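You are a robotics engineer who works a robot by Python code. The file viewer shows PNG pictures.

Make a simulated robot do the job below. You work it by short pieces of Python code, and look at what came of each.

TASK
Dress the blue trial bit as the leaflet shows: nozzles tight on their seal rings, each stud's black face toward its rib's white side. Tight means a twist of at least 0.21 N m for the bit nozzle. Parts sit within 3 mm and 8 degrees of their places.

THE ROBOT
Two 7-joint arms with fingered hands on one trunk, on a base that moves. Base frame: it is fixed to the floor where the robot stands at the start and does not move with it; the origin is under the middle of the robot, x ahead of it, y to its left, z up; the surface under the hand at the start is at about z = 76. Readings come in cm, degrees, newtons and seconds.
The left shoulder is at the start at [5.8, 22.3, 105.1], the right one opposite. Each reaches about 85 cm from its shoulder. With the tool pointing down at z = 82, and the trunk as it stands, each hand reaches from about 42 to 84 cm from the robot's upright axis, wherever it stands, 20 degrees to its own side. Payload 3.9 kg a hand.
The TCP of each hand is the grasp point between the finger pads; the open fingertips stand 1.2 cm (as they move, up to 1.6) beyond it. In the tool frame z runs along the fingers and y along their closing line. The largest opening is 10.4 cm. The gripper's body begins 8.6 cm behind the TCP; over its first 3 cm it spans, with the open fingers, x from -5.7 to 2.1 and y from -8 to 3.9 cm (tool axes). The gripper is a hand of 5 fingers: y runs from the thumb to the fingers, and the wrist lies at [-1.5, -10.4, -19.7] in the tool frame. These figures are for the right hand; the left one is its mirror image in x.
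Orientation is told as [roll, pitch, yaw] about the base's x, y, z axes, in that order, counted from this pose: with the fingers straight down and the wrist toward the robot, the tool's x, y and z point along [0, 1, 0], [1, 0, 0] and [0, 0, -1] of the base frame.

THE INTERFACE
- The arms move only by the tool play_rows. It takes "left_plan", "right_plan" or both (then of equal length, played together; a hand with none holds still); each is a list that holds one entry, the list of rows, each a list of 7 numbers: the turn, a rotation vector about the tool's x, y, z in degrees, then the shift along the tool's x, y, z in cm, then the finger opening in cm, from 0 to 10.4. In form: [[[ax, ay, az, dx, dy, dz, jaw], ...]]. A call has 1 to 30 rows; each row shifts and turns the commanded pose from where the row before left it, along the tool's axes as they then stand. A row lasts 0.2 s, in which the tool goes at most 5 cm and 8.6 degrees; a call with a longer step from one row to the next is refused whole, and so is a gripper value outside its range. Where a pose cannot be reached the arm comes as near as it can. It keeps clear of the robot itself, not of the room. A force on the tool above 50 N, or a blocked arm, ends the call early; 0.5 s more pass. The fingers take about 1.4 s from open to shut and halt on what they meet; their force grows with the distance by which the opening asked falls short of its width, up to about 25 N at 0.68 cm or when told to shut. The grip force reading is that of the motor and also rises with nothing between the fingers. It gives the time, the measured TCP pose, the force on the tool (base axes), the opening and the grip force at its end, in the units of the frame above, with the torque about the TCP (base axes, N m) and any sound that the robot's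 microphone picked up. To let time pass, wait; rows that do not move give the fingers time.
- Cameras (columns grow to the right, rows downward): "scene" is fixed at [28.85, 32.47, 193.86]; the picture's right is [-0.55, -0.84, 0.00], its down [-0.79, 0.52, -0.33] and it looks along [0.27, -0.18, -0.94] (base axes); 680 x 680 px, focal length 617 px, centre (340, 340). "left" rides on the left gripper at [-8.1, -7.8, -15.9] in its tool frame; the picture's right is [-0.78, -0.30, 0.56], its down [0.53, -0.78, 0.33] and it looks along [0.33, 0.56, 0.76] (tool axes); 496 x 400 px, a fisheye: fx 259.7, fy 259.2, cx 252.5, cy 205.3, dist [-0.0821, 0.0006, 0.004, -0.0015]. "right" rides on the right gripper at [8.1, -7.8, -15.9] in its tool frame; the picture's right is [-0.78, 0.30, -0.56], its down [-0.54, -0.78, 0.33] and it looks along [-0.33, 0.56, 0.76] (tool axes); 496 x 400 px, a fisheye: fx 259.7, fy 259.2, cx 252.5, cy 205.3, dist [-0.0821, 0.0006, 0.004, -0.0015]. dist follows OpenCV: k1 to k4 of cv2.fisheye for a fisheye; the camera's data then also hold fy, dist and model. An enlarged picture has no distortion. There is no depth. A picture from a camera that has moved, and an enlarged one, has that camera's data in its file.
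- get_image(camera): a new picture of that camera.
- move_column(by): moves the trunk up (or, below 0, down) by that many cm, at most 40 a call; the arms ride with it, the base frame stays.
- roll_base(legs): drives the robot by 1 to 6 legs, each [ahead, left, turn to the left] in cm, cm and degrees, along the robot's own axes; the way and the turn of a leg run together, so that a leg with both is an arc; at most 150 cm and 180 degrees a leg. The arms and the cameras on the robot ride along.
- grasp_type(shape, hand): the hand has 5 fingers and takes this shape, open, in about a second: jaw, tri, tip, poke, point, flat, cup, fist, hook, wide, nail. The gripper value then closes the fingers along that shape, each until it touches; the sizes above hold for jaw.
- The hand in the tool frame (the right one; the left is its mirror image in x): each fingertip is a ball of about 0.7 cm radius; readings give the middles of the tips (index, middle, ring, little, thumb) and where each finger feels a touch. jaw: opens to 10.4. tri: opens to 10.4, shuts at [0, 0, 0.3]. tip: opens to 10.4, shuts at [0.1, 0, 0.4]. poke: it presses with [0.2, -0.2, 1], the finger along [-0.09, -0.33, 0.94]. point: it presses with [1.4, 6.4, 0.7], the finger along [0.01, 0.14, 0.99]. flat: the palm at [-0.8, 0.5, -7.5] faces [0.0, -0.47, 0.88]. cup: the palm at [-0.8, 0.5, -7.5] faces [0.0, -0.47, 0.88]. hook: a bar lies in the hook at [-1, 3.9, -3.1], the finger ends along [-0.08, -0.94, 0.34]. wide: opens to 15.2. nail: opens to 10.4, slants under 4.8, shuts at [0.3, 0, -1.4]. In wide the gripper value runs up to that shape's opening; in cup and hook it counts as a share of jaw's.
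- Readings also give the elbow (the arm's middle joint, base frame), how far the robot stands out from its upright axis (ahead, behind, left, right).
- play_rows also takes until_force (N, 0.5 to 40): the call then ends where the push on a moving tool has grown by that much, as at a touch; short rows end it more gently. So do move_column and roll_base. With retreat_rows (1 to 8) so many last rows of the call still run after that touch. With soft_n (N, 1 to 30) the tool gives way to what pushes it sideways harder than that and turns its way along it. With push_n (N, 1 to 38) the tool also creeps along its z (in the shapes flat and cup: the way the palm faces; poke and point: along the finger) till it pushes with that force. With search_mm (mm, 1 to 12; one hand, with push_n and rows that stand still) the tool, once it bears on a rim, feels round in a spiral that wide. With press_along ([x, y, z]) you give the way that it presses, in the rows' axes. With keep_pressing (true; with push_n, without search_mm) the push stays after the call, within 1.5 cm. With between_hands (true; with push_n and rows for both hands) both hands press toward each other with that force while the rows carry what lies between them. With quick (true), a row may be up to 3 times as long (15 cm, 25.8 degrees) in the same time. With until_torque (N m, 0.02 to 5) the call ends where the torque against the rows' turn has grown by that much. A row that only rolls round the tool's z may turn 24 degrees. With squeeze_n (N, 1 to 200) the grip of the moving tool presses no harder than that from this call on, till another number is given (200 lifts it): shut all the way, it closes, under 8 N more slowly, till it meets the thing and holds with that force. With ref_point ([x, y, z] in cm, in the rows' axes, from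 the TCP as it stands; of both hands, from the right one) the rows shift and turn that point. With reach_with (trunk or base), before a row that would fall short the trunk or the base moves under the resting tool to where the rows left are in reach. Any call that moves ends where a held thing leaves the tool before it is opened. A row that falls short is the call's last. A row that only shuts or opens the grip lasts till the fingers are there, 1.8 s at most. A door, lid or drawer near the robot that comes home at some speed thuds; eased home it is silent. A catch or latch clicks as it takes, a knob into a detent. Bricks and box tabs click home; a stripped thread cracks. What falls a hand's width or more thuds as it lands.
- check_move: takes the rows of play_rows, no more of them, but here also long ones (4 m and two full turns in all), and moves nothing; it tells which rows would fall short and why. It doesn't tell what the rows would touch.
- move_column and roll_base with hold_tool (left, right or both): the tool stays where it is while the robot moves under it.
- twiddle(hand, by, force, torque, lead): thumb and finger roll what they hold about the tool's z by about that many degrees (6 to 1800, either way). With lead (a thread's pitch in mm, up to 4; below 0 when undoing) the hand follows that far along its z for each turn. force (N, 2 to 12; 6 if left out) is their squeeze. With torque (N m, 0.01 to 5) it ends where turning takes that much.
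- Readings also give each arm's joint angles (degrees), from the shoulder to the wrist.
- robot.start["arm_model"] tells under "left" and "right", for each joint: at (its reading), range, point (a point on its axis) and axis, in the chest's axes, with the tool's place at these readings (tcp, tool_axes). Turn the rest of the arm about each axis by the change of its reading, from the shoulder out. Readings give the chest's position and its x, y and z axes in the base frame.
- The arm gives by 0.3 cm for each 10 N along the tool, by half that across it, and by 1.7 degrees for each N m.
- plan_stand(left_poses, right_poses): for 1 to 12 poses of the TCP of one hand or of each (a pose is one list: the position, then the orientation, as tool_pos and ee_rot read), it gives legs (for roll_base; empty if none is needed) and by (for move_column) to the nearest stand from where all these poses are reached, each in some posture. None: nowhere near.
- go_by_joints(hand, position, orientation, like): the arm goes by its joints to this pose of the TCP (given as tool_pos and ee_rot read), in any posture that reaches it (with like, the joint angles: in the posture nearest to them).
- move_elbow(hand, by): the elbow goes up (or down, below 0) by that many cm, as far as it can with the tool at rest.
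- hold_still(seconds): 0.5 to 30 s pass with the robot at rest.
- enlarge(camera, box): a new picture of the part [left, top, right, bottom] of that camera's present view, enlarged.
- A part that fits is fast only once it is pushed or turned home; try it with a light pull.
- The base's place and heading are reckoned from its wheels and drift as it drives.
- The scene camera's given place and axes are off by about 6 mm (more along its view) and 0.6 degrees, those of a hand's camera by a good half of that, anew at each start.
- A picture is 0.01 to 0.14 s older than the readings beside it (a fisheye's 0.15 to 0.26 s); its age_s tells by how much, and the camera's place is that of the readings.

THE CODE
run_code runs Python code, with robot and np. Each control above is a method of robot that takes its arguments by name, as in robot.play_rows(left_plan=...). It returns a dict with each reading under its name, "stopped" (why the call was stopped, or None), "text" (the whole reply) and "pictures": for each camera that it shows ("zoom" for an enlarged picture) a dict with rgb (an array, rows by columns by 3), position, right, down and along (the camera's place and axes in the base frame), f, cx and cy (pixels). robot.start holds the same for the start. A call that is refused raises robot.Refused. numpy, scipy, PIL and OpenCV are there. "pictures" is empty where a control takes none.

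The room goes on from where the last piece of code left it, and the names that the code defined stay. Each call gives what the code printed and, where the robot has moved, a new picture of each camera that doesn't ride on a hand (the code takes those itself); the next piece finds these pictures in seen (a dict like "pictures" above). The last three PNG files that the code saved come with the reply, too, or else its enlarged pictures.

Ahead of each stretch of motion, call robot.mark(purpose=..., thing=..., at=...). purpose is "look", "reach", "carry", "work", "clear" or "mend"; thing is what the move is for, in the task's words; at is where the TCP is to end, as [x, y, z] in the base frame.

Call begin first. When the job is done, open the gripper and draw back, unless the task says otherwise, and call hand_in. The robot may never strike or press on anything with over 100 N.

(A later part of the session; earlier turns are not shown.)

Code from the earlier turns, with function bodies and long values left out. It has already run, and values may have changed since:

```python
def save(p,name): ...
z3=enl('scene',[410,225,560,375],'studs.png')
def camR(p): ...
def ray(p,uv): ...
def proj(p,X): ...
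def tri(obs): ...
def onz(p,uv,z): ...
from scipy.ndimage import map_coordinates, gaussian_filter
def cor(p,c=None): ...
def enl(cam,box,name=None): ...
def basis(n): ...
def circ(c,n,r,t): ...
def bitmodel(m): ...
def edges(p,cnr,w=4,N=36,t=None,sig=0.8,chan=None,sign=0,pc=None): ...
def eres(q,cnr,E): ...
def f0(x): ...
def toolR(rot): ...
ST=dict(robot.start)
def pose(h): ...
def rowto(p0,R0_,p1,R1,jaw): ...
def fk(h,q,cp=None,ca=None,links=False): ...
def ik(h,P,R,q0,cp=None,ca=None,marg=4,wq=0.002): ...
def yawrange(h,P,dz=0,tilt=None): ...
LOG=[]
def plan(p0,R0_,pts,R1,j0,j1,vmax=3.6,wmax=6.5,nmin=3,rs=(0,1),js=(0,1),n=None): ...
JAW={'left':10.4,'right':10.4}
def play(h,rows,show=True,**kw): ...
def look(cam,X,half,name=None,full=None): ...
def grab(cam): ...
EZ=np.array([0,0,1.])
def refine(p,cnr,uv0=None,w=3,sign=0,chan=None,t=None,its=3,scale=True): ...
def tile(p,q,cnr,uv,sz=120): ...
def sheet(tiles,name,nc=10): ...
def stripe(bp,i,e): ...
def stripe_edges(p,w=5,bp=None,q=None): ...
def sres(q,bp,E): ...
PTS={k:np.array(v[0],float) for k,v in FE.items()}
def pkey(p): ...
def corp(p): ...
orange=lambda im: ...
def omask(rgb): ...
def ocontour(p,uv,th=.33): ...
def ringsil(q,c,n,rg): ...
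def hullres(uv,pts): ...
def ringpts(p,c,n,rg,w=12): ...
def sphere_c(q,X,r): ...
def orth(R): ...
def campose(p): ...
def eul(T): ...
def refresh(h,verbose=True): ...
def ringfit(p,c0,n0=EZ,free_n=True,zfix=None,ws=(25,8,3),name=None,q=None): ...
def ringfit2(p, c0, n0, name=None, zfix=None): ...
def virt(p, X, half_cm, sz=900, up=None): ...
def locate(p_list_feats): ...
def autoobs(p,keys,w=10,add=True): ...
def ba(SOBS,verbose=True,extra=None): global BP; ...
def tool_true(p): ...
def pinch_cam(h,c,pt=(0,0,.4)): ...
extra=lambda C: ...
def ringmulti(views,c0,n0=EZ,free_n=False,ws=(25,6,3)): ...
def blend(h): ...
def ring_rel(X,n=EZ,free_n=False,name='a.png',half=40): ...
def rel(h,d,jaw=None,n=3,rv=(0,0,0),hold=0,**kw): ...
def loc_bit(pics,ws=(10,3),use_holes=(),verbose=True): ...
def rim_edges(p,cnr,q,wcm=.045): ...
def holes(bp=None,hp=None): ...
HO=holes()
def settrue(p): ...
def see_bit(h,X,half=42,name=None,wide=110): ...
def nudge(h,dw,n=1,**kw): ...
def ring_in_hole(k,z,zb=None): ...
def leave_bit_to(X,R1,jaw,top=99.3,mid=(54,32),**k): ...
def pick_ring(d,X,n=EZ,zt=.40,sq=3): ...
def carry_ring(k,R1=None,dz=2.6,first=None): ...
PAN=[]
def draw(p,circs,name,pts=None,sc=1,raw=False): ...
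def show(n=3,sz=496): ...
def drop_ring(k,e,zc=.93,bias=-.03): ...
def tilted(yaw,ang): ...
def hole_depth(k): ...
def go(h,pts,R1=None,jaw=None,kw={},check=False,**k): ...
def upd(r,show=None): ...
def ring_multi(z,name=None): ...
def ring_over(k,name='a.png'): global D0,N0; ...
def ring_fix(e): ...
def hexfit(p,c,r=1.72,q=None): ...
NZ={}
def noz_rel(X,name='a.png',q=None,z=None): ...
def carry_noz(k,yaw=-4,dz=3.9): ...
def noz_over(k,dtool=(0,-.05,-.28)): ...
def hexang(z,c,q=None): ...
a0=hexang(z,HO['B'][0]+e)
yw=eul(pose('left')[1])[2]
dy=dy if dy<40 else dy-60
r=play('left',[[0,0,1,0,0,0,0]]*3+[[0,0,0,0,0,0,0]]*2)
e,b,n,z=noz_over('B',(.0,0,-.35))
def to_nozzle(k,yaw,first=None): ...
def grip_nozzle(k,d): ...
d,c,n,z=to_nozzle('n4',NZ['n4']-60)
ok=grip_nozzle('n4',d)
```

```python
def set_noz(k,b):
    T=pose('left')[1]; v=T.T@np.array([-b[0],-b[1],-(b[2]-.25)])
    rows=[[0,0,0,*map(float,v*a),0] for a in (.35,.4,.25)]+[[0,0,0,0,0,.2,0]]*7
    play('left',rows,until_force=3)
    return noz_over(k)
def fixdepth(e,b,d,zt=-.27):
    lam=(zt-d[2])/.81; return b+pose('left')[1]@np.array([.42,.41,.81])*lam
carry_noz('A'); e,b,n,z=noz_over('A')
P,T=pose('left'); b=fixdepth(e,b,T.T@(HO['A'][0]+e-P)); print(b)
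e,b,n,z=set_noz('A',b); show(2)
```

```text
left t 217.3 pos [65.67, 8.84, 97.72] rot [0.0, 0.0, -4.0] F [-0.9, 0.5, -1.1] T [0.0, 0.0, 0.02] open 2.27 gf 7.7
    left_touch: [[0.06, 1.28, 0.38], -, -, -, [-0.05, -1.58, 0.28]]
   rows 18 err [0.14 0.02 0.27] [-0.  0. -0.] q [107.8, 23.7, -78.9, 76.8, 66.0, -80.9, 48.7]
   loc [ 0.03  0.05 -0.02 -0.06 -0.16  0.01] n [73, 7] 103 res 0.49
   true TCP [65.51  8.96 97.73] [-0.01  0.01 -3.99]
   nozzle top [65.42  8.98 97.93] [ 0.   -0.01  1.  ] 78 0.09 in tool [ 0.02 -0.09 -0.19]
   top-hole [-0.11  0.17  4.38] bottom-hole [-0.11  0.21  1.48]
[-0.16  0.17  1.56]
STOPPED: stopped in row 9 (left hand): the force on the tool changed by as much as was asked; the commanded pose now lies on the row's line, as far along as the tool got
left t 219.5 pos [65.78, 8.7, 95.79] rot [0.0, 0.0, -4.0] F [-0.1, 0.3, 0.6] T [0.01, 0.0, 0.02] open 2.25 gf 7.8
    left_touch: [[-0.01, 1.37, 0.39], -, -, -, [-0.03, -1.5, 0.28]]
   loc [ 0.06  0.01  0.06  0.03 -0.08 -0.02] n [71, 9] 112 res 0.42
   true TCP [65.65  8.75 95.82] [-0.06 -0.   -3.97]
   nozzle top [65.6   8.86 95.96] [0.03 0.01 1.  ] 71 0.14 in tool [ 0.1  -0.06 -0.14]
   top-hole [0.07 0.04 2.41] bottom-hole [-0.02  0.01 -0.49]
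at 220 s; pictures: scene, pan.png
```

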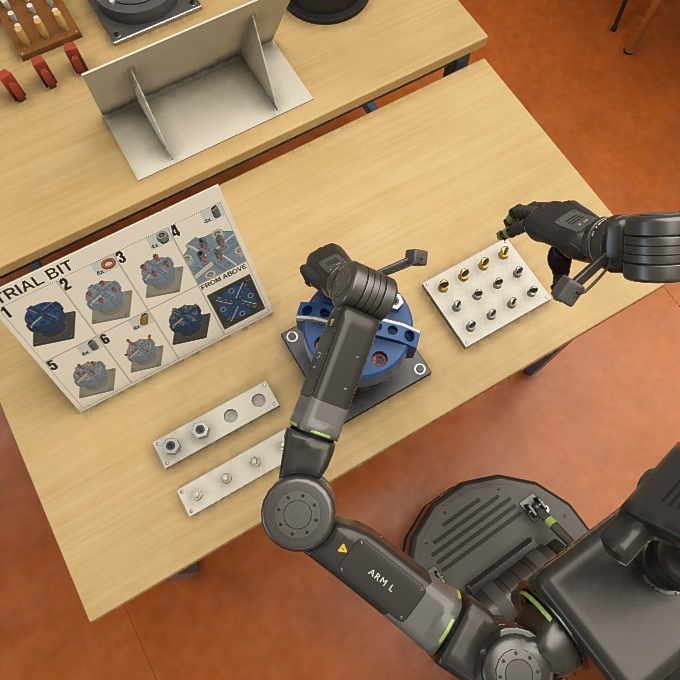

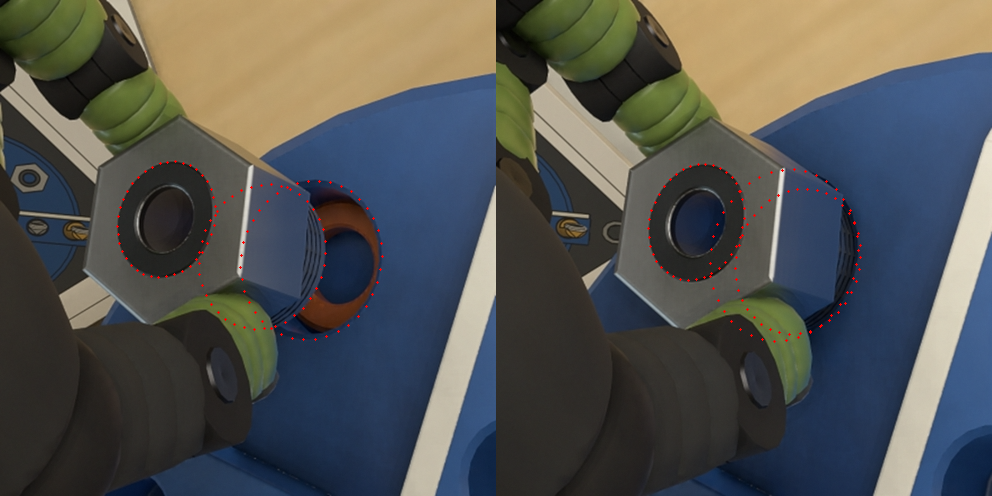

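```python
def screw(k,tq=.30):
    robot.mark(purpose='work',thing='bit nozzle',at=list(HO[k][0]+[0,0,1.6]))
    for i in range(2):
        r=upd(robot.twiddle(hand='left',by=1000 if i==0 else 480,force=8,torque=tq,lead=1.7),'left'); JAW['left']=r['left_opening']
        if r['stopped']: break
    e,b,n,z=noz_over(k,(.05,0,-.3)); print('flats',hexang(z,HO[k][0]+e)); return r,e
r,e=screw('A'); show(1)
```

```text
left t 276.9 pos [65.66, 8.84, 95.4] rot [0.0, 0.0, -4.0] F [0.2, 0.5, 0.1] T [0.05, -0.01, 0.04] open 3.12 gf 0.1
    fingers rolled: 997.0 | strokes: 29
left t 312.9 pos [65.62, 8.75, 95.27] rot [0.0, 0.0, -4.0] F [0.6, -1.2, -0.8] T [0.0, -0.03, -0.02] open 3.21 gf 0.0
    left_mean force: [0.44, 0.0, 0.07] | fingers rolled: 479.0 | strokes: 17
   loc [ 0.08  0.01 -0.01  0.01 -0.01 -0.13] n [67, 10] 108 res 0.53
   true TCP [65.61  8.73 95.33] [-0.01  0.06 -3.99]
   nozzle top [65.53  8.8  95.45] [-0. -0.  1.] 81 0.09 in tool [ 0.07 -0.08 -0.12]
   top-hole [ 0.   -0.01  1.9 ] bottom-hole [ 0.02 -0.01 -1.  ]
flats 30.0
at 313 s; pictures: scene, pan.png
```

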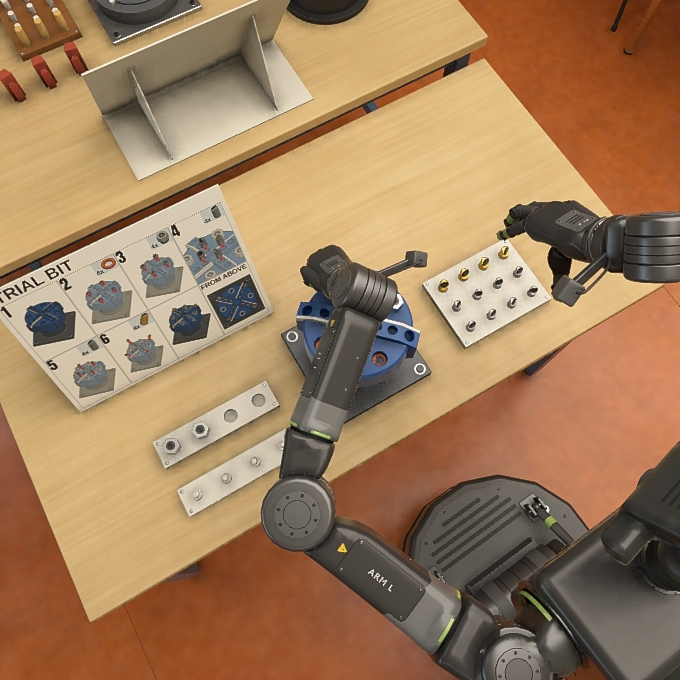

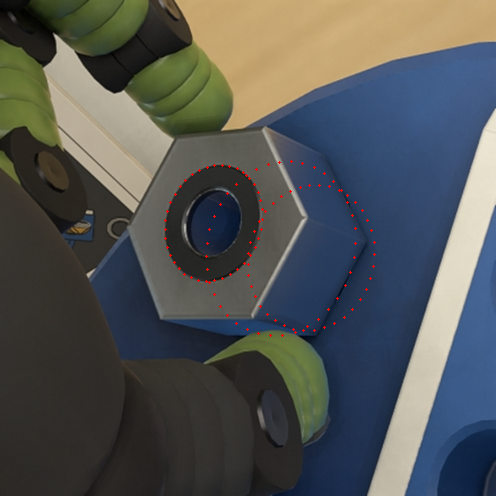

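```python
def tighten(k,maxturn=45):
    e,b,n,z=noz_over(k,(.05,0,-.25)); PAN.clear()
    a0=hexang(z,HO[k][0]+e); yw=eul(pose('left')[1])[2]; dy=(a0-yw)%60; dy=dy if dy<42 else dy-60; print('flats',a0,'yaw',yw,'turn',dy)
    robot.mark(purpose='work',thing='bit nozzle',at=list(HO[k][0]+[0,0,1.5]))
    go('left',[HO[k][0]+[0,0,1.55]],toolR([0,0,yw+dy]),jaw=3.8,check=True,wmax=8,js=(0,.3))
    play('left',[[0,0,0,0,0,0,0]],squeeze_n=22)
    r=play('left',[[0,0,1.5,0,0,0,0]]*int(maxturn/1.5),until_torque=.29)
    r2=upd(robot.hold_still(seconds=.5),'left')
    e,b,n,z=noz_over(k,(.0,0,-.35)); print('flats',hexang(z,HO[k][0]+e)); return r
r=tighten('A'); show(1)
```

```text
loc [ 0.12 -0.01 -0.02  0.01 -0.02 -0.13] n [63, 10] 117 res 0.55
   true TCP [65.61  8.73 95.32] [-0.01  0.1  -3.98]
   nozzle top [65.6   8.86 95.35] [0.04 0.01 1.  ] 70 0.12 in tool [ 0.13 -0.01 -0.03]
   top-hole [0.08 0.04 1.8 ] bottom-hole [-0.03  0.03 -1.09]
flats 29.75 yaw -3.982584466048756 turn 33.732584466048756
left t 314.6 pos [65.45, 8.73, 95.01] rot [-0.2, 0.1, 29.6] F [-0.1, 0.5, -0.9] T [0.03, -0.02, 0.0] open 3.88 gf 0.1
    left_touch: [-, -, -, -, [-0.14, -3.56, 0.16]]
   rows 7 err [-0.08 -0.09 -0.09] [-0.22 -0.01 -0.15] q [109.0, 15.3, -84.8, 71.7, 58.8, -95.7, 81.7]
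left t 316.3 pos [65.7, 8.74, 94.96] rot [-0.1, 0.2, 29.7] F [-1.0, -0.3, 0.3] T [-0.02, 0.02, -0.01] open 2.34 gf 22.0
    left_mean force: [0.0, -0.08, -0.1] | left_touch: [[0.03, 1.38, 0.31], -, -, -, [-0.05, -1.4, 0.2]]
STOPPED: stopped in row 14 (left hand): the torque grew by the amount asked; the commanded pose is now the measured one
left t 321.9 pos [65.67, 8.79, 94.96] rot [0.1, 0.0, 11.5] F [-1.7, -0.4, -0.1] T [-0.04, 0.02, 0.29] open 2.34 gf 22.2
    left_touch: [[0.06, 1.54, 0.33], -, -, -, [0.08, -1.41, 0.14]]
left t 322.5 pos [65.67, 8.79, 94.96] rot [0.1, -0.1, 11.6] F [-0.8, -1.3, 0.2] T [-0.01, -0.01, 0.31] open 2.35 gf 22.1
    left_mean force: [-1.3, -1.14, 0.04] | left_touch: [[-0.06, 1.43, 0.31], -, -, -, [-0.06, -1.37, 0.26]]
   loc [ 0.01 -0.03 -0.07  0.03 -0.08 -0.11] n [60, 8] 118 res 0.44
   true TCP [65.54  8.75 95.07] [ 0.18  0.01 11.61]
   nozzle top [65.55  8.84 95.44] [0.01 0.03 1.  ] 73 0.16 in tool [ 0.08  0.03 -0.37]
   top-hole [0.02 0.02 1.89] bottom-hole [-0.02 -0.08 -1.01]
flats 20.25
at 322 s; pictures: scene, pan.png
```

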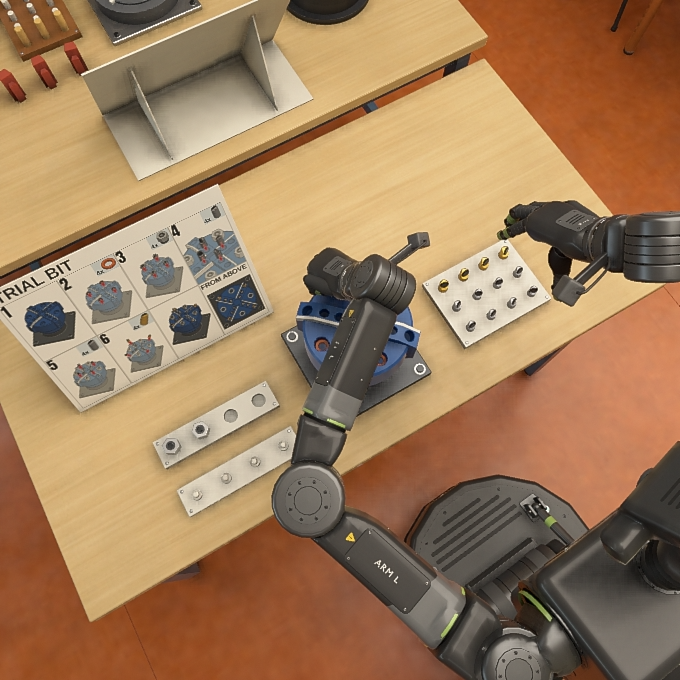

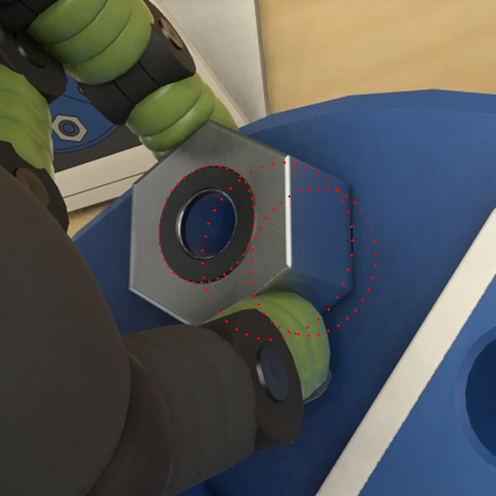

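```python
def grip_nozzle(k,d):
    rel('left',d-np.array([0,-.02,-.36]),jaw=3.5,n=4)
    d,c,n,z=noz_rel(PTS[k])
    if abs(d[:2]).max()<.22:
        play('left',[[0,0,0,0,0,0,0]],squeeze_n=8); f=np.array(ST['left_fingertips']); return f[0,1]-f[4,1]>3.6
robot.mark(purpose='clear',thing='bit nozzle',at=list(pose('left')[0]))
play('left',[[0,0,0,0,0,0,3.6]])
d,c,n,z=to_nozzle('n2',NZ['n2']-60)
ok=grip_nozzle('n2',d); print(ok)
if ok:
    carry_noz('C'); e,b,n,z=noz_over('C')
    P,T=pose('left'); b=fixdepth(e,b,T.T@(HO['C'][0]+e-P)); print(b)
    if abs(b[:2]).max()<.5: e,b,n,z=set_noz('C',b)
show(3)
```

```text
left t 324.0 pos [65.66, 8.76, 94.95] rot [0.2, -0.1, 11.3] F [0.0, -0.1, 0.0] T [-0.01, 0.0, 0.0] open 3.86 gf 0.2
    left_mean force: [-0.14, -0.24, 0.27]
left t 329.4 pos [61.48, 42.21, 81.8] rot [0.0, -0.1, -17.0] F [0.5, -0.1, 0.0] T [-0.01, 0.0, -0.02] open 3.7 gf 0.1
   rows 21 err [-0.04  0.09 -0.  ] [-0.03 -0.1  -0.  ] q [86.2, 64.3, -74.6, 77.4, 87.0, -54.5, -5.8]
   nozzle top [61.5  42.16 79.78] [-0.  0.  1.] 90 0.06 in tool [-0.    0.12  2.1 ]
left t 330.4 pos [61.48, 42.13, 79.53] rot [0.0, -0.1, -17.0] F [0.4, -0.4, 0.4] T [-0.01, -0.03, 0.01] open 3.27 gf 0.1
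   nozzle top [61.56 42.19 79.26] [ 0.04 -0.01  1.  ] 80 0.2 in tool [0.08 0.02 0.09]
left t 331.7 pos [61.5, 42.1, 79.53] rot [0.0, -0.1, -17.0] F [0.8, -0.8, -0.4] T [-0.01, -0.02, 0.0] open 2.21 gf 7.6
    left_mean force: [0.37, -0.16, -0.07] | left_touch: [[0.01, 1.31, 0.38], -, -, -, [-0.01, -1.43, 0.3]]
True
left t 337.0 pos [51.28, 9.73, 97.39] rot [0.2, 0.3, -4.0] F [-0.3, 0.5, -2.2] T [-0.02, -0.02, 0.02] open 2.09 gf 7.8
    left_touch: [[-0.13, 1.29, 0.53], -, -, -, [-0.05, -1.5, 0.27]]
   rows 21 err [ 0.12 -0.03 -0.06] [ 0.22  0.29 -0.  ] q [107.9, 36.3, -76.7, 112.2, 68.2, -92.2, 69.0]
   loc [-0.08 -0.04  0.11  0.02  0.   -0.05] n [48, 7] 85 res 0.42
   true TCP [51.19  9.71 97.37] [-0.07  0.33 -4.06]
   nozzle top [51.12  9.78 97.47] [ 0.04 -0.01  1.  ] 69 0.11 in tool [ 0.06 -0.08 -0.1 ]
   top-hole [-0.05  0.02  3.92] bottom-hole [-0.17  0.06  1.03]
[-0.26 -0.02  1.2 ]
STOPPED: stopped in row 8 (left hand): the force on the tool changed by as much as was asked; the commanded pose now lies on the row's line, as far along as the tool got
left t 339.2 pos [51.39, 9.68, 95.72] rot [0.2, 0.3, -4.0] F [-1.1, -1.6, 1.1] T [0.0, 0.0, 0.01] open 2.09 gf 8.2
    left_touch: [[-0.14, 1.21, 0.41], -, -, -, [-0.02, -1.56, 0.34]]
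   loc [-0.02 -0.03  0.06 -0.08  0.07 -0.  ] n [43, 5] 68 res 0.46
   true TCP [51.45  9.78 95.72] [-0.07  0.28 -4.05]
   nozzle top [51.27  9.84 95.86] [0.03 0.01 1.  ] 67 0.11 in tool [ 0.05 -0.18 -0.14]
   top-hole [0.11 0.07 2.31] bottom-hole [ 0.02  0.04 -0.59]
at 339 s; pictures: scene, pan.png
```

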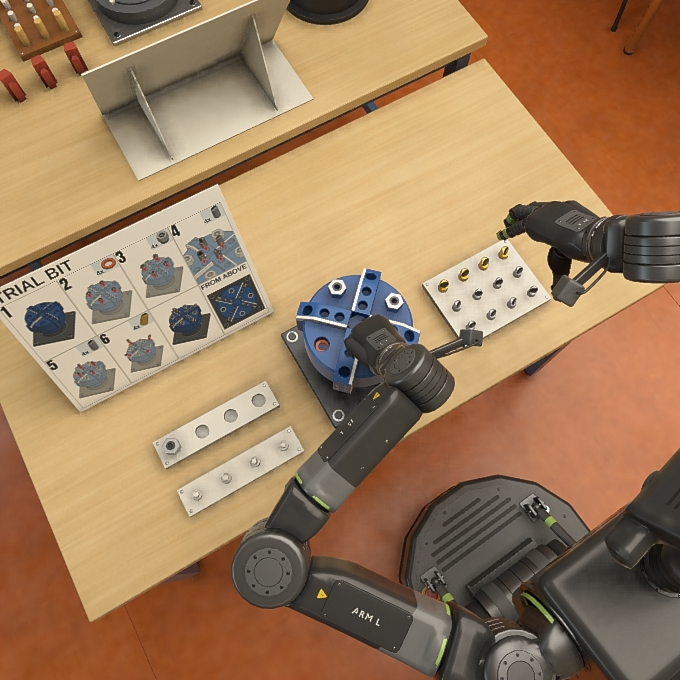

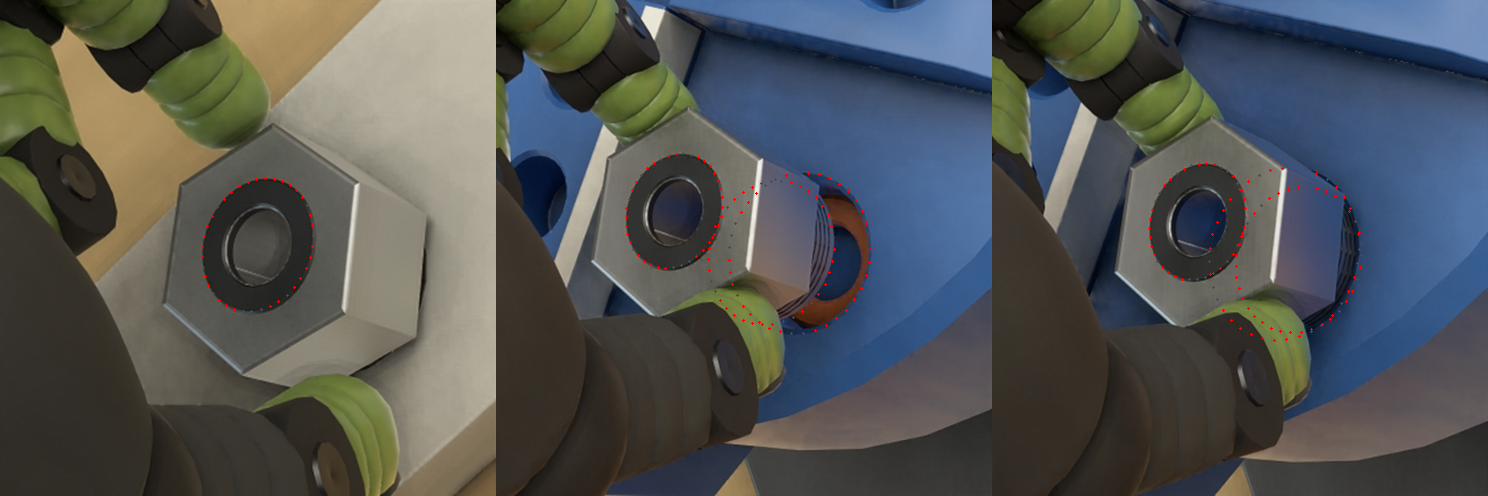

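```python
def screw(k,tq=.30):
    robot.mark(purpose='work',thing='bit nozzle',at=list(HO[k][0]+[0,0,1.6]))
    for by in (1000,110):
        r=upd(robot.twiddle(hand='left',by=by,force=8,torque=tq,lead=2),'left'); JAW['left']=r['left_opening']
        if r['stopped']: break
    e,b,n,z=noz_over(k,(.05,0,-.3)); print('flats',hexang(z,HO[k][0]+e)); return r,e
robot.mark(purpose='work',thing='bit nozzle',at=list(HO['C'][0]+[0,0,1.6]))
nudge('left',[-.14,0,0])
r,e=screw('C'); show(1)
```

```text
left t 339.5 pos [51.38, 9.67, 95.72] rot [0.2, 0.3, -4.0] F [0.0, 0.0, 0.5] T [-0.02, 0.0, 0.01] open 2.09 gf 8.0
    left_touch: [[-0.14, 1.17, 0.39], -, -, -, [0.04, -1.54, 0.25]]
left t 394.9 pos [51.32, 9.74, 95.04] rot [0.2, 0.3, -4.0] F [0.3, 0.7, -0.9] T [0.03, 0.01, 0.0] open 3.07 gf 0.0
    fingers rolled: 1000.0 | strokes: 28
left t 407.7 pos [51.37, 9.71, 95.24] rot [0.2, 0.3, -4.0] F [0.4, 0.8, 0.6] T [-0.01, 0.01, -0.03] open 3.75 gf 0.0
    left_mean force: [-0.52, 0.21, 0.05] | fingers rolled: 107.0 | strokes: 5
   loc [ 0.01  0.01  0.06 -0.05  0.06  0.1 ] n [39, 3] 61 res 0.39
   true TCP [51.35  9.79 95.08] [-0.03  0.2  -4.11]
   nozzle top [51.25  9.82 95.3 ] [0.03 0.01 1.  ] 68 0.1 in tool [ 0.03 -0.11 -0.22]
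   top-hole [0.09 0.06 1.75] bottom-hole [-0.01  0.04 -1.14]
flats 32.0
at 408 s; pictures: scene, pan.png
```

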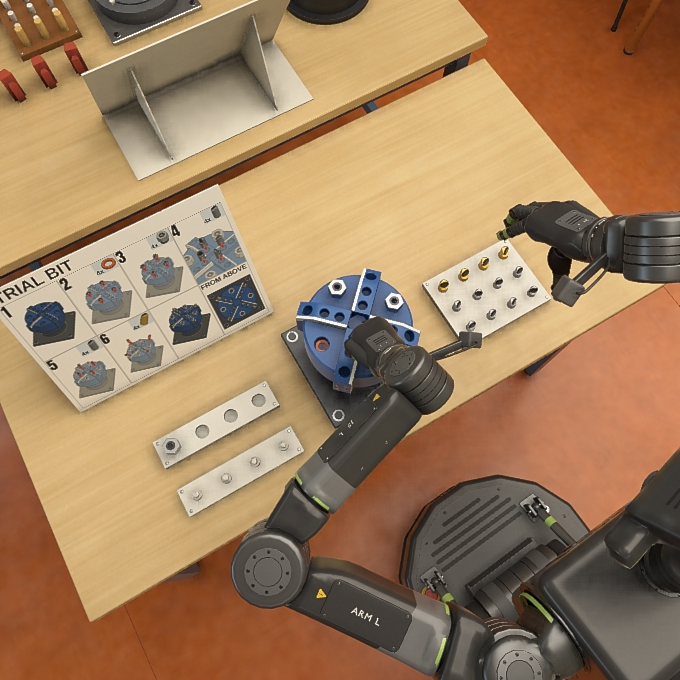

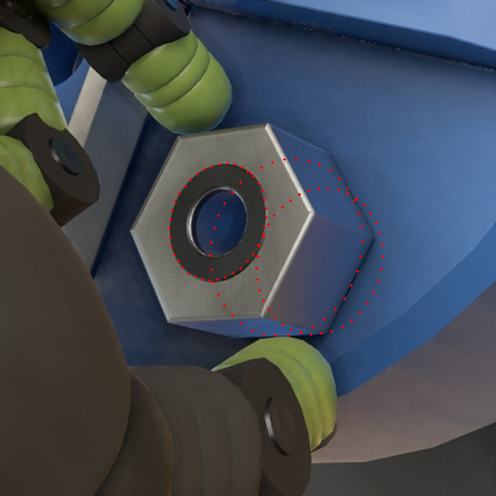

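```python
def tighten(k,maxturn=45,lim=25):
    e,b,n,z=noz_over(k,(.05,0,-.25)); PAN.clear()
    a0=hexang(z,HO[k][0]+e); yw=eul(pose('left')[1])[2]; dy=(a0-yw)%60; dy=dy if dy<lim else dy-60; print('flats',a0,'yaw',yw,'turn',dy)
    robot.mark(purpose='work',thing='bit nozzle',at=list(HO[k][0]+[0,0,1.5]))
    go('left',[HO[k][0]+[0,0,1.58]],toolR([0,0,yw+dy]),jaw=3.5,check=True,wmax=8,js=(.3,1))
    play('left',[[0,0,0,0,0,0,0]],squeeze_n=22)
    r=play('left',[[0,0,1.5,0,0,0,0]]*int(maxturn/1.5),until_torque=.29)
    r2=upd(robot.hold_still(seconds=.5),'left')
    e,b,n,z=noz_over(k,(.0,0,-.35)); print('flats',hexang(z,HO[k][0]+e)); return r
r=tighten('C'); show(1)
```

```text
loc [ 0.01  0.    0.06 -0.05  0.06  0.1 ] n [39, 3] 62 res 0.37
   true TCP [51.35  9.79 95.08] [-0.04  0.2  -4.11]
   nozzle top [51.25  9.83 95.3 ] [0.03 0.01 1.  ] 68 0.11 in tool [ 0.03 -0.1  -0.22]
   top-hole [0.09 0.06 1.75] bottom-hole [-0.    0.04 -1.15]
flats 32.0 yaw -4.112346180086029 turn -23.88765381991397
left t 409.1 pos [51.2, 9.75, 95.13] rot [0.0, 0.0, -28.1] F [-0.3, -0.5, 0.5] T [-0.04, -0.03, 0.0] open 3.59 gf 0.0
   rows 5 err [ 0.04 -0.01  0.  ] [ 0.  -0.  -0.1] q [102.0, 42.1, -74.0, 112.2, 73.3, -78.1, 42.5]
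left t 410.2 pos [51.12, 9.62, 95.1] rot [0.0, 0.0, -28.1] F [-0.9, -0.3, 0.4] T [-0.01, -0.01, -0.02] open 2.53 gf 22.1
    left_mean force: [0.18, 0.01, 0.11] | left_touch: [[0.01, 1.45, 0.24], -, -, -, [0.02, -1.29, 0.16]]
STOPPED: stopped in row 11 (left hand): the torque grew by the amount asked; the commanded pose is now the measured one
left t 414.1 pos [51.43, 10.09, 95.1] rot [0.3, -0.2, -41.4] F [1.6, 1.7, 0.5] T [-0.04, -0.06, 0.26] open 2.36 gf 21.8
    left_touch: [[-0.48, 1.48, 0.47], -, -, -, [-0.23, -1.34, 0.28]]
left t 414.6 pos [51.43, 10.09, 95.1] rot [0.3, -0.2, -41.4] F [2.7, 0.6, 0.2] T [-0.01, -0.05, 0.28] open 2.36 gf 22.2
    left_mean force: [1.59, 1.08, 0.18] | left_touch: [[-0.47, 1.46, 0.42], -, -, -, [-0.19, -1.27, 0.31]]
   loc [-0.04  0.05 -0.    0.04  0.06  0.03] n [20, 0] 37 res 0.41
   true TCP [51.41  9.98 95.05] [  0.28  -0.32 -41.47]
   nozzle top [51.27  9.76 95.36] [-0.  0.  1.] 71 0.06 in tool [-0.26  0.05 -0.3 ]
   top-hole [ 0.11 -0.    1.81] bottom-hole [ 0.12 -0.01 -1.09]
flats 20.0
at 415 s; pictures: scene, pan.png
```

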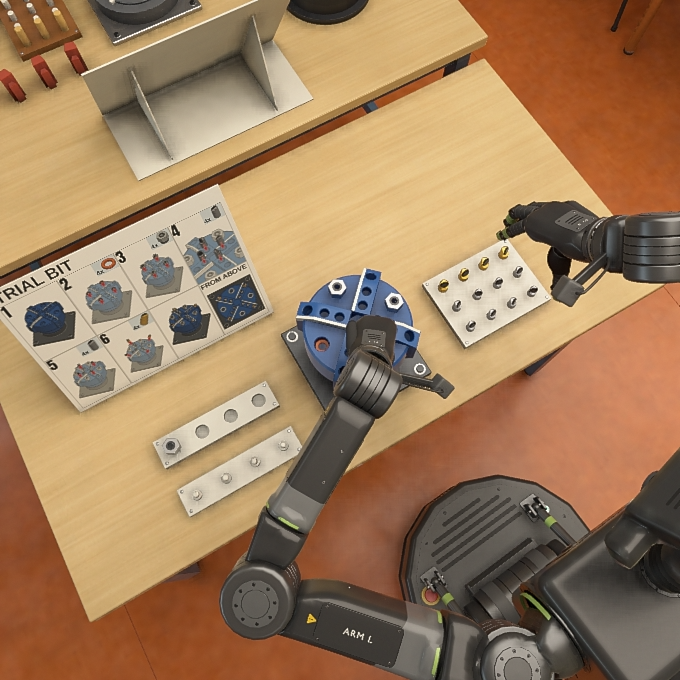

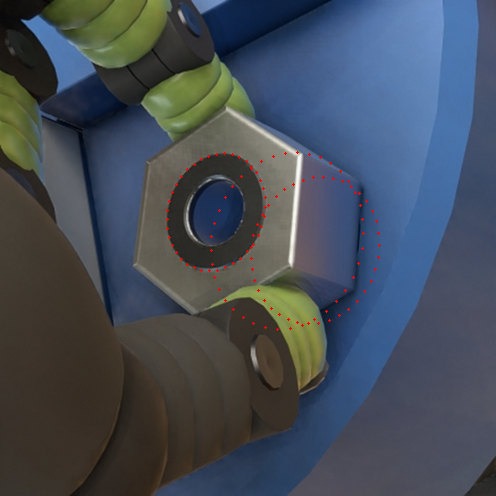

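```python
robot.mark(purpose='clear',thing='bit nozzle',at=list(pose('left')[0]))
play('left',[[0,0,0,0,0,0,3.4]])
d,c,n,z=to_nozzle('n1',NZ['n1']-60)
ok=grip_nozzle('n1',d); print(ok)
zs=enl('scene',[292,262,424,394]); print([hexang(zs,HO[k][0]+[0,0,1.88]) for k in 'ABC'])
if ok:
    carry_noz('D'); e,b,n,z=noz_over('D')
    P,T=pose('left'); b=fixdepth(e,e,T.T@(HO['D'][0]+e-P))-[0.03,0,2.9]; print(b)
    if abs(b[:2]).max()<.5: e,b,n,z=set_noz('D',b)
show(3)
```

```text
left t 415.9 pos [51.38, 9.99, 95.2] rot [0.2, -0.1, -41.9] F [-1.1, 0.6, -0.6] T [0.0, -0.03, -0.03] open 3.32 gf 0.0
    left_mean force: [1.13, 0.29, 0.22]
left t 420.9 pos [61.95, 48.1, 81.81] rot [-0.1, -0.2, -33.5] F [-0.8, 0.2, 0.0] T [0.02, 0.0, 0.02] open 4.06 gf 0.0
   rows 23 err [0.04 0.   0.01] [-0.19 -0.11 -0.  ] q [83.2, 58.5, -64.9, 53.5, 102.2, -65.9, -45.6]
   nozzle top [61.92 48.12 79.59] [-0. -0.  1.] 84 0.07 in tool [0.02 0.1  2.21]
left t 422.8 pos [61.95, 47.98, 79.19] rot [-0.1, -0.2, -33.5] F [0.0, -0.4, -0.4] T [0.01, 0.0, -0.06] open 3.38 gf 0.2
   nozzle top [61.92 48.09 79.69] [-0. -0.  1.] 78 0.1 in tool [-0.01 -0.04 -0.43]
left t 424.1 pos [61.94, 47.99, 79.14] rot [-0.1, -0.2, -33.5] F [0.0, 0.1, -0.8] T [0.0, 0.03, -0.01] open 2.3 gf 8.2
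    left_mean force: [0.02, -0.24, 0.14] | left_touch: [[-0.02, 1.44, 0.37], -, -, -, [0.03, -1.44, 0.33]]
True
[np.float64(20.75), np.float64(14.5), np.float64(21.0)]
left t 428.4 pos [58.8, 16.21, 97.49] rot [0.3, 0.3, -4.1] F [-0.2, 0.3, -1.5] T [0.01, 0.02, 0.0] open 2.27 gf 8.0
    left_touch: [[0.04, 1.32, 0.42], -, -, -, [-0.01, -1.47, 0.36]]
   rows 20 err [-0.02 -0.26  0.04] [ 0.32  0.28 -0.1 ] q [106.4, 40.5, -76.3, 97.8, 68.0, -84.7, 51.6]
   loc [ 0.   -0.    0.03 -0.28 -0.18 -0.14] n [80, 13] 132 res 0.31
   true TCP [58.85 16.36 97.76] [ 0.24  0.17 -4.11]
   nozzle top [58.87 16.47 98.03] [ 0.05 -0.01  1.  ] 72 0.1 in tool [ 0.11  0.01 -0.28]
   top-hole [ 0.06 -0.    4.48] bottom-hole [-0.09  0.02  1.59]
[0.03 0.   1.58]
STOPPED: stopped in row 7 (left hand): the force on the tool changed by as much as was asked; the commanded pose now lies on the row's line, as far along as the tool got
left t 430.3 pos [58.8, 16.41, 95.85] rot [0.3, 0.3, -4.1] F [1.0, 1.0, -0.1] T [0.02, -0.01, -0.02] open 2.27 gf 8.0
    left_touch: [[-0.03, 1.44, 0.39], -, -, -, [-0.03, -1.34, 0.36]]
   loc [ 0.03 -0.   -0.01 -0.08 -0.03 -0.05] n [76, 5] 136 res 0.33
   true TCP [58.82 16.37 95.89] [ 0.25  0.24 -4.13]
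   nozzle top [58.87 16.46 96.17] [ 0.06 -0.01  1.  ] 70 0.12 in tool [ 0.1   0.04 -0.28]
   top-hole [ 0.05 -0.01  2.62] bottom-hole [-0.11  0.02 -0.27]
at 430 s; pictures: scene, pan.png
```

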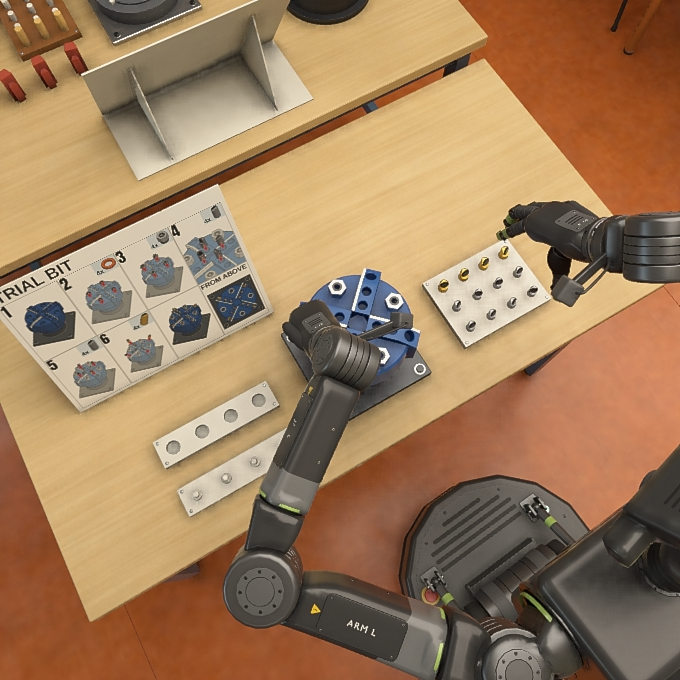

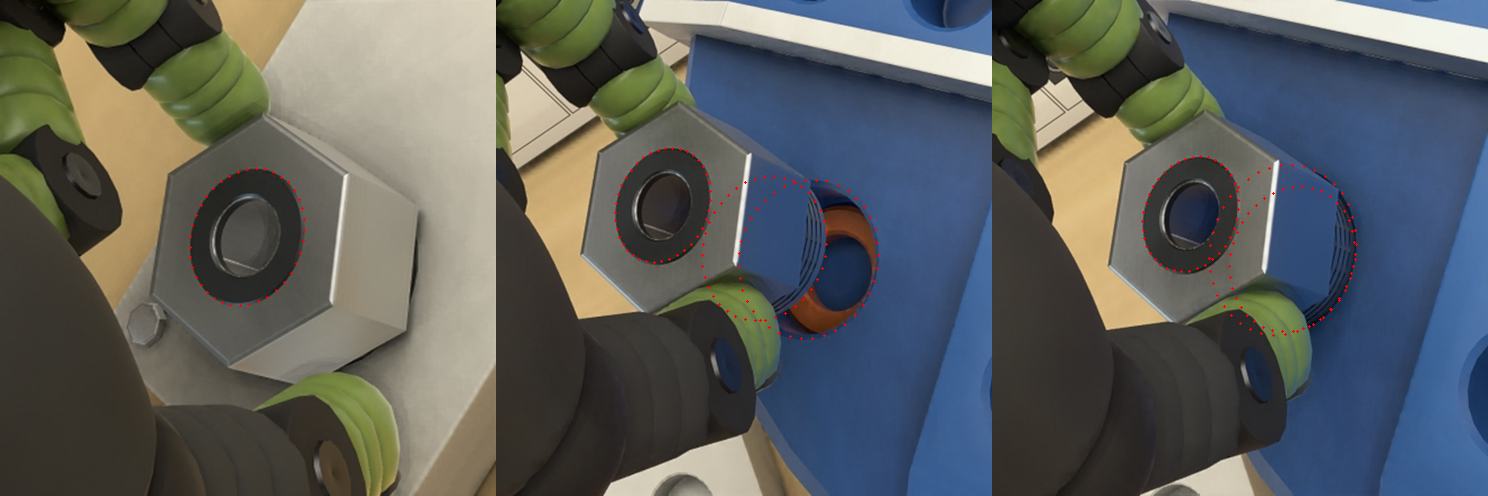

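```python
play('left',[[0,0,0,.03,0,.12,0]]+[[0,0,0,0,0,.12,0]]*4,until_force=4)
e,b,n,z=noz_over('D'); show(1)
```

```text
STOPPED: stopped in row 5 (left hand): the force on the tool changed by as much as was asked; the commanded pose now lies on the row's line, as far along as the tool got
left t 432.0 pos [58.89, 16.37, 95.6] rot [0.2, 0.2, -4.1] F [1.5, 1.8, 0.5] T [0.02, -0.03, 0.04] open 2.23 gf 8.7
    left_touch: [[-0.07, 1.41, 0.4], -, -, -, [0.03, -1.41, 0.3]]
   loc [ 0.04 -0.02  0.03 -0.16  0.09 -0.05] n [75, 4] 129 res 0.35
   true TCP [58.86 16.42 95.59] [ 0.17  0.16 -4.16]
   nozzle top [58.9  16.54 95.9 ] [0.04 0.01 1.  ] 68 0.11 in tool [ 0.13  0.03 -0.3 ]
   top-hole [0.08 0.07 2.35] bottom-hole [-0.02  0.05 -0.55]
at 432 s; pictures: scene, pan.png
```

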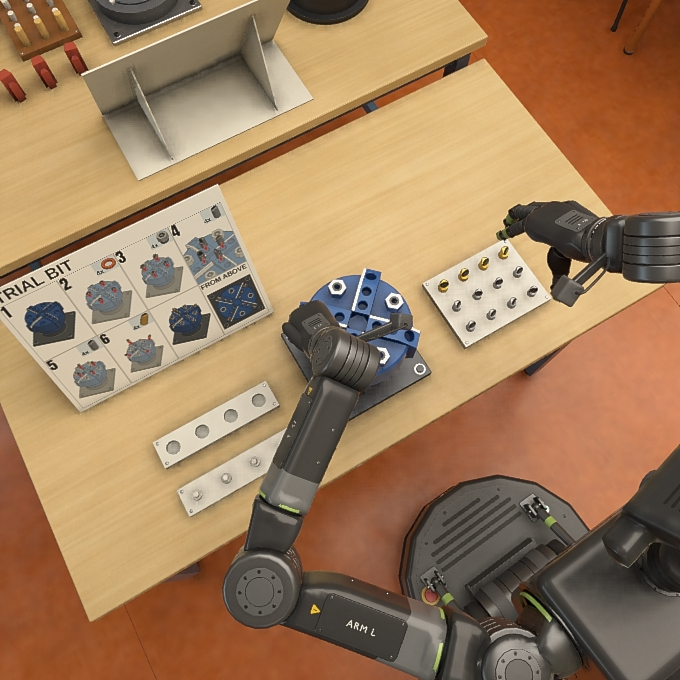

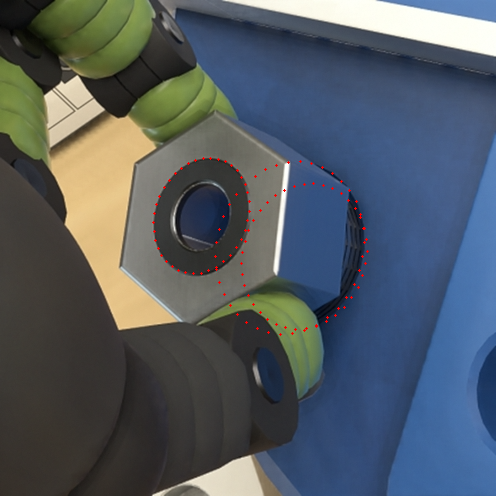

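```python
r,e=screw('D'); p1=PAN[-1]
if e[2]<2.0: r=tighten('D')
PAN.insert(0,p1); show(2)
```

```text
left t 485.4 pos [58.8, 16.25, 94.91] rot [0.2, 0.3, -4.1] F [0.4, 0.9, -0.4] T [0.03, 0.02, -0.01] open 3.14 gf 0.0
    fingers rolled: 998.0 | strokes: 27
STOPPED: the twist at the wrist rose to the torque asked for
left t 533.2 pos [58.48, 17.31, 95.16] rot [0.3, -0.2, 35.7] F [3.0, 7.1, 2.5] T [0.01, 0.01, -0.08] open 4.69 gf 0.0
    left_touch: [-, -, -, -, [-0.27, -3.87, 0.25]] | fingers rolled: 93.0 | strokes: 3 | stopped: the twist at the wrist rose to the torque asked for
   loc [-0.72 -0.02 -0.06  0.03  0.19 -0.09] n [80, 4] 147 res 0.51
   true TCP [58.61 17.38 95.1 ] [ 0.12 -0.69 35.37]
   nozzle top [58.75 17.36 95.12] [0.02 0.04 1.  ] 29 0.35 in tool [-0.1   0.1  -0.01]
   top-hole [-0.07  0.88  1.57] bottom-hole [-0.12  0.78 -1.33]
flats 12.75
   loc [-0.73 -0.02 -0.06  0.03  0.18 -0.11] n [80, 4] 144 res 0.51
   true TCP [58.61 17.37 95.12] [ 0.13 -0.69 35.37]
   nozzle top [58.73 17.32 95.21] [0.02 0.06 1.  ] 26 0.31 in tool [-0.12  0.07 -0.09]
   top-hole [-0.09  0.85  1.66] bottom-hole [-0.15  0.67 -1.23]
flats 13.5 yaw 35.36776888092752 turn -21.86776888092752
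left t 534.5 pos [58.63, 15.98, 95.01] rot [-0.1, 0.5, 13.8] F [0.2, -0.3, -0.6] T [-0.02, -0.01, -0.02] open 3.4 gf 0.1
    left_touch: [-, -, -, -, [-0.31, -3.36, 0.25]]
   rows 4 err [-0.19 -0.49 -0.12] [-0.22  0.46  0.3 ] q [106.2, 37.0, -80.5, 98.7, 61.9, -92.1, 72.1]
left t 535.6 pos [58.85, 16.06, 95.11] rot [-0.2, 0.5, 13.9] F [2.0, 0.1, 0.2] T [0.01, -0.03, -0.01] open 2.42 gf 22.1
    left_mean force: [0.65, 0.0, -0.06] | left_touch: [[-0.07, 1.5, 0.31], -, -, -, [0.01, -1.31, 0.35]]
STOPPED: stopped in row 11 (left hand): the torque grew by the amount asked; the commanded pose is now the measured one
left t 538.9 pos [58.82, 16.32, 94.92] rot [0.0, 0.5, 0.5] F [3.1, 1.6, -0.9] T [0.03, -0.06, 0.26] open 2.18 gf 21.8
    left_touch: [[-0.03, 1.55, 0.32], -, -, -, [-0.34, -1.35, 0.2]]
left t 539.4 pos [58.82, 16.31, 94.92] rot [0.0, 0.3, 0.6] F [2.6, 1.1, -0.2] T [0.04, -0.09, 0.3] open 2.18 gf 21.7
    left_mean force: [2.62, 1.33, -0.14] | left_touch: [[-0.03, 1.55, 0.4], -, -, -, [-0.2, -1.26, 0.2]]
   loc [-0.08 -0.    0.09 -0.07 -0.1  -0.06] n [73, 5] 123 res 0.32
   true TCP [58.75 16.29 95.01] [-0.06  0.32  0.57]
   nozzle top [58.86 16.51 95.38] [0.03 0.02 1.  ] 72 0.17 in tool [ 0.23  0.11 -0.37]
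   top-hole [0.04 0.04 1.83] bottom-hole [-0.04 -0.01 -1.07]
flats 8.5
at 539 s; pictures: scene, pan.png
```

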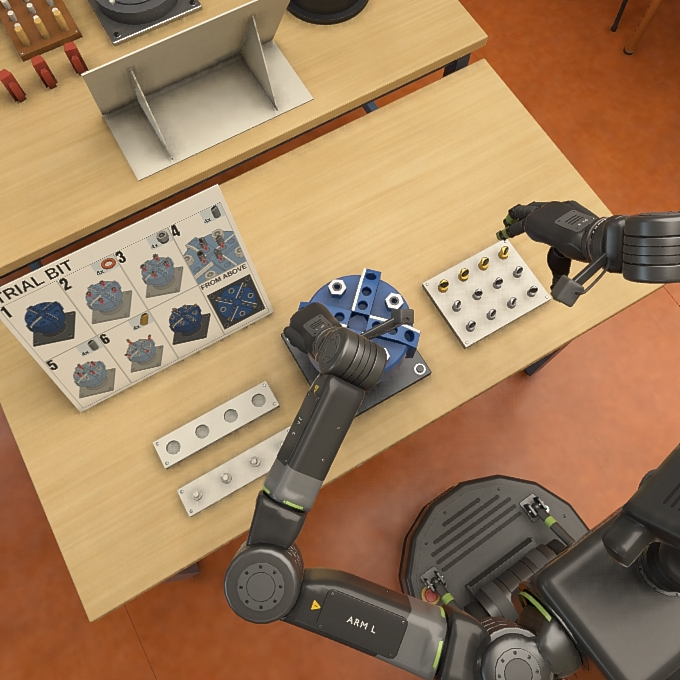

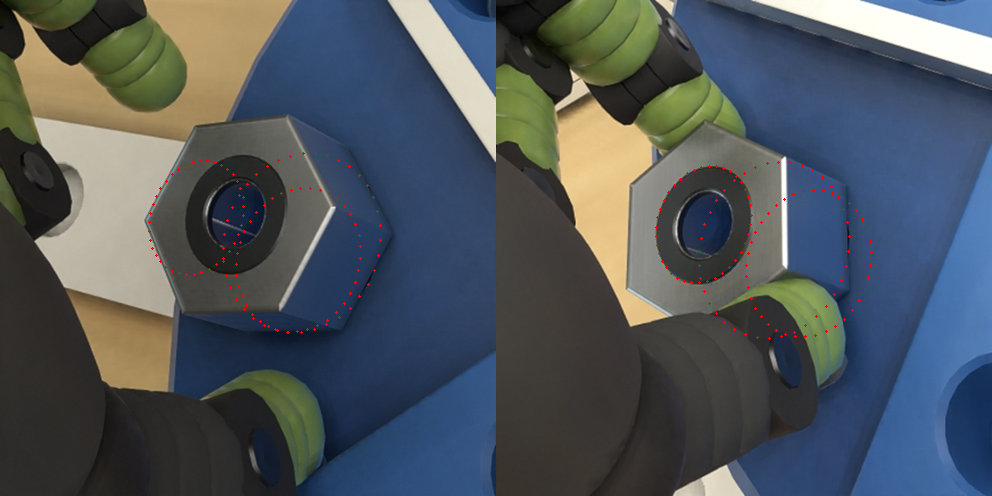

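```python
print([l for r in LOG for l in r['text'].split('\n') if 'sound' in l or 'crack' in l or 'thud' in l])
zT=enl('scene',[425,238,548,361])
uvs={'g1':(149,286),'g2':(242,236),'g3':(332,186),'g4':(423,136),'m1':(211,374),'m2':(304,322),'m3':(397,270),'m4':(485,219),'f1':(274,466),'f2':(368,412),'f3':(460,360),'f4':(552,308)}
STUD={k:onz(cor(z3),uv,77.62) for k,uv in uvs.items()}; print({k:v[:2].round(2).tolist() for k,v in STUD.items()})
Fl=grab('left'); Fr=grab('right')
loc_bit([look('left',[58.4,9.3,95],110,None,Fl)]); loc_bit([look('right',[58.4,9.3,95],62,None,Fr)])
rows=[]
for k in ('m1','g1','f3'):
    X=STUD[k]+[0,0,1.1]; t=[]
    for cam,F_,hf in (('scene',None,9),('right',Fr,13),('left',Fl,14)):
        a=look(cam,X,hf,None,F_); t.append(virt(a,X,1.8,330)['rgb'])
    rows.append(np.hstack(t))
save(np.vstack(rows),'studs3.png')
```

```text
[]
{'g1': [59.89, -13.43], 'g2': [59.53, -18.44], 'g3': [59.23, -23.4], 'g4': [58.91, -28.47], 'm1': [54.93, -13.15], 'm2': [54.61, -18.16], 'm3': [54.29, -23.24], 'm4': [54.05, -28.17], 'f1': [49.89, -12.79], 'f2': [49.6, -17.84], 'f3': [49.27, -22.83], 'f4': [48.94, -27.88]}
   loc [-0.06  0.04  0.05 -0.07 -0.11 -0.09] n [73] 0 res 0.12
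   loc [-0.01  0.02  0.   -0.    0.02 -0.06] n [80] 0 res 0.15
Traceback (most recent call last):
  File "code78", line 12, in <module>
    a=look(cam,X,hf,None,F_); t.append(virt(a,X,1.8,330)['rgb'])
  File "code16", line 38, in look
    p=enl(cam,b,name)
  File "code9", line 15, in enl
    p=robot.enlarge(camera=cam,box=[int(round(b)) for b in box])['pictures']['zoom']; p['cam']=cam
      ~~~~~~~~~~~~~^^^^^^^^^^^^^^^^^^^^^^^^^^^^^^^^^^^^^^^^^^^^^
Refused: 528 is not a number from 0 to 496
at 539 s; pictures: 516_zoom.png, 518_zoom.png, 519_zoom.png
```

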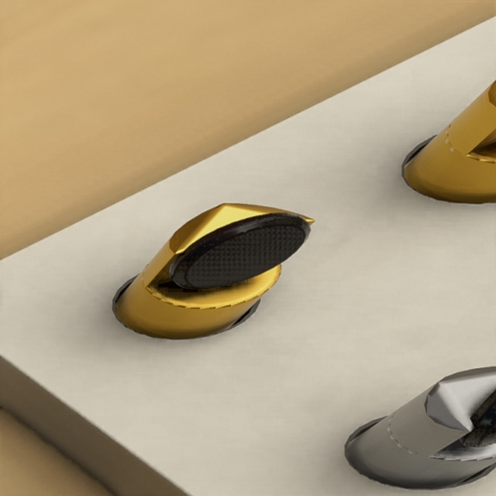

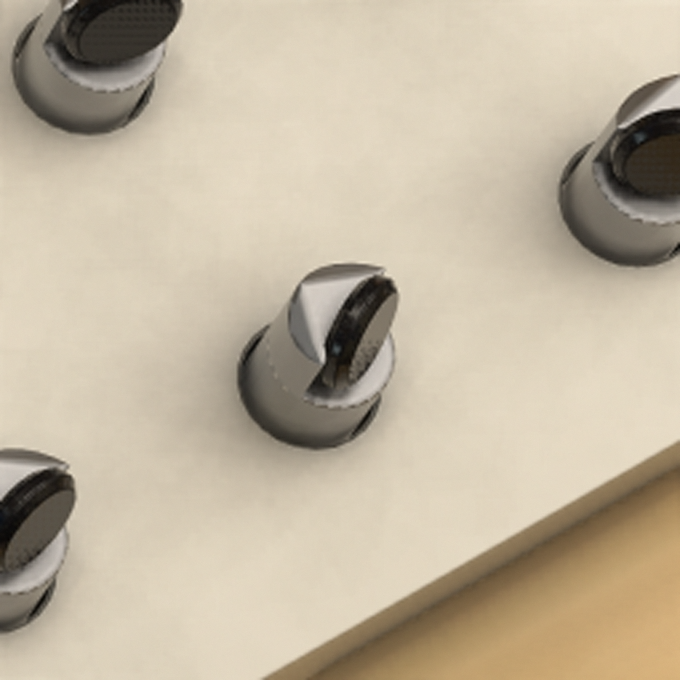

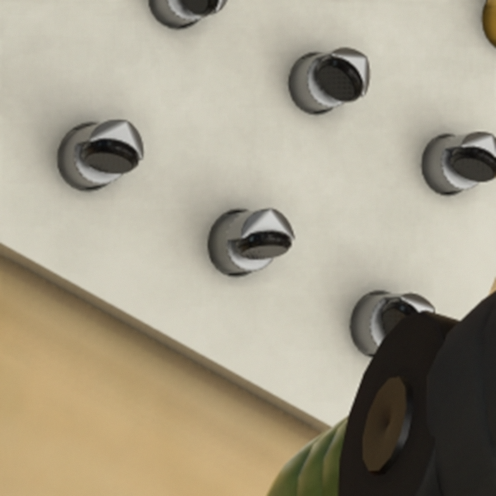

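```python
def look(cam,X,half,name=None,full=None):
    full=full or grab(cam); uv=proj(cor(full),X); W,Hh=(680,680) if cam=='scene' else (496,400)
    if not(0<uv[0]<W and 0<uv[1]<Hh): return None
    b=[max(0,uv[0]-half),max(0,uv[1]-half),min(W,uv[0]+half),min(Hh,uv[1]+half)]
    return enl(cam,b,name)
SV={}
for k in STUD:
    X=STUD[k]+[0,0,1.1]; SV[k]=[look(cam,X,hf,None,F_) for cam,F_,hf in (('scene',None,9),('right',Fr,13),('left',Fl,14))]
save(np.vstack([np.hstack([virt(a,STUD[k]+[0,0,1.1],1.7,400)['rgb'] for a in SV[k]]) for k in ('m1','g1')]),'studs3.png')
```

```text
Traceback (most recent call last):
  File "code79", line 10, in <module>
    save(np.vstack([np.hstack([virt(a,STUD[k]+[0,0,1.1],1.7,400)['rgb'] for a in SV[k]]) for k in ('m1','g1')]),'studs3.png')
                               ~~~~^^^^^^^^^^^^^^^^^^^^^^^^^^^^^
  File "code27", line 4, in virt
    q=corp(p); d=np.array(X,float)-q['position']; D=np.linalg.norm(d); d/=D
  File "code20", line 2, in corp
    def corp(p): return cor(p,CAL[p['cam']]+PN.get(pkey(p),0))
                                  ~^^^^^^^
TypeError: 'NoneType' object is not subscriptable
at 539 s; pictures: 553_zoom.png, 555_zoom.png, 556_zoom.png
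```

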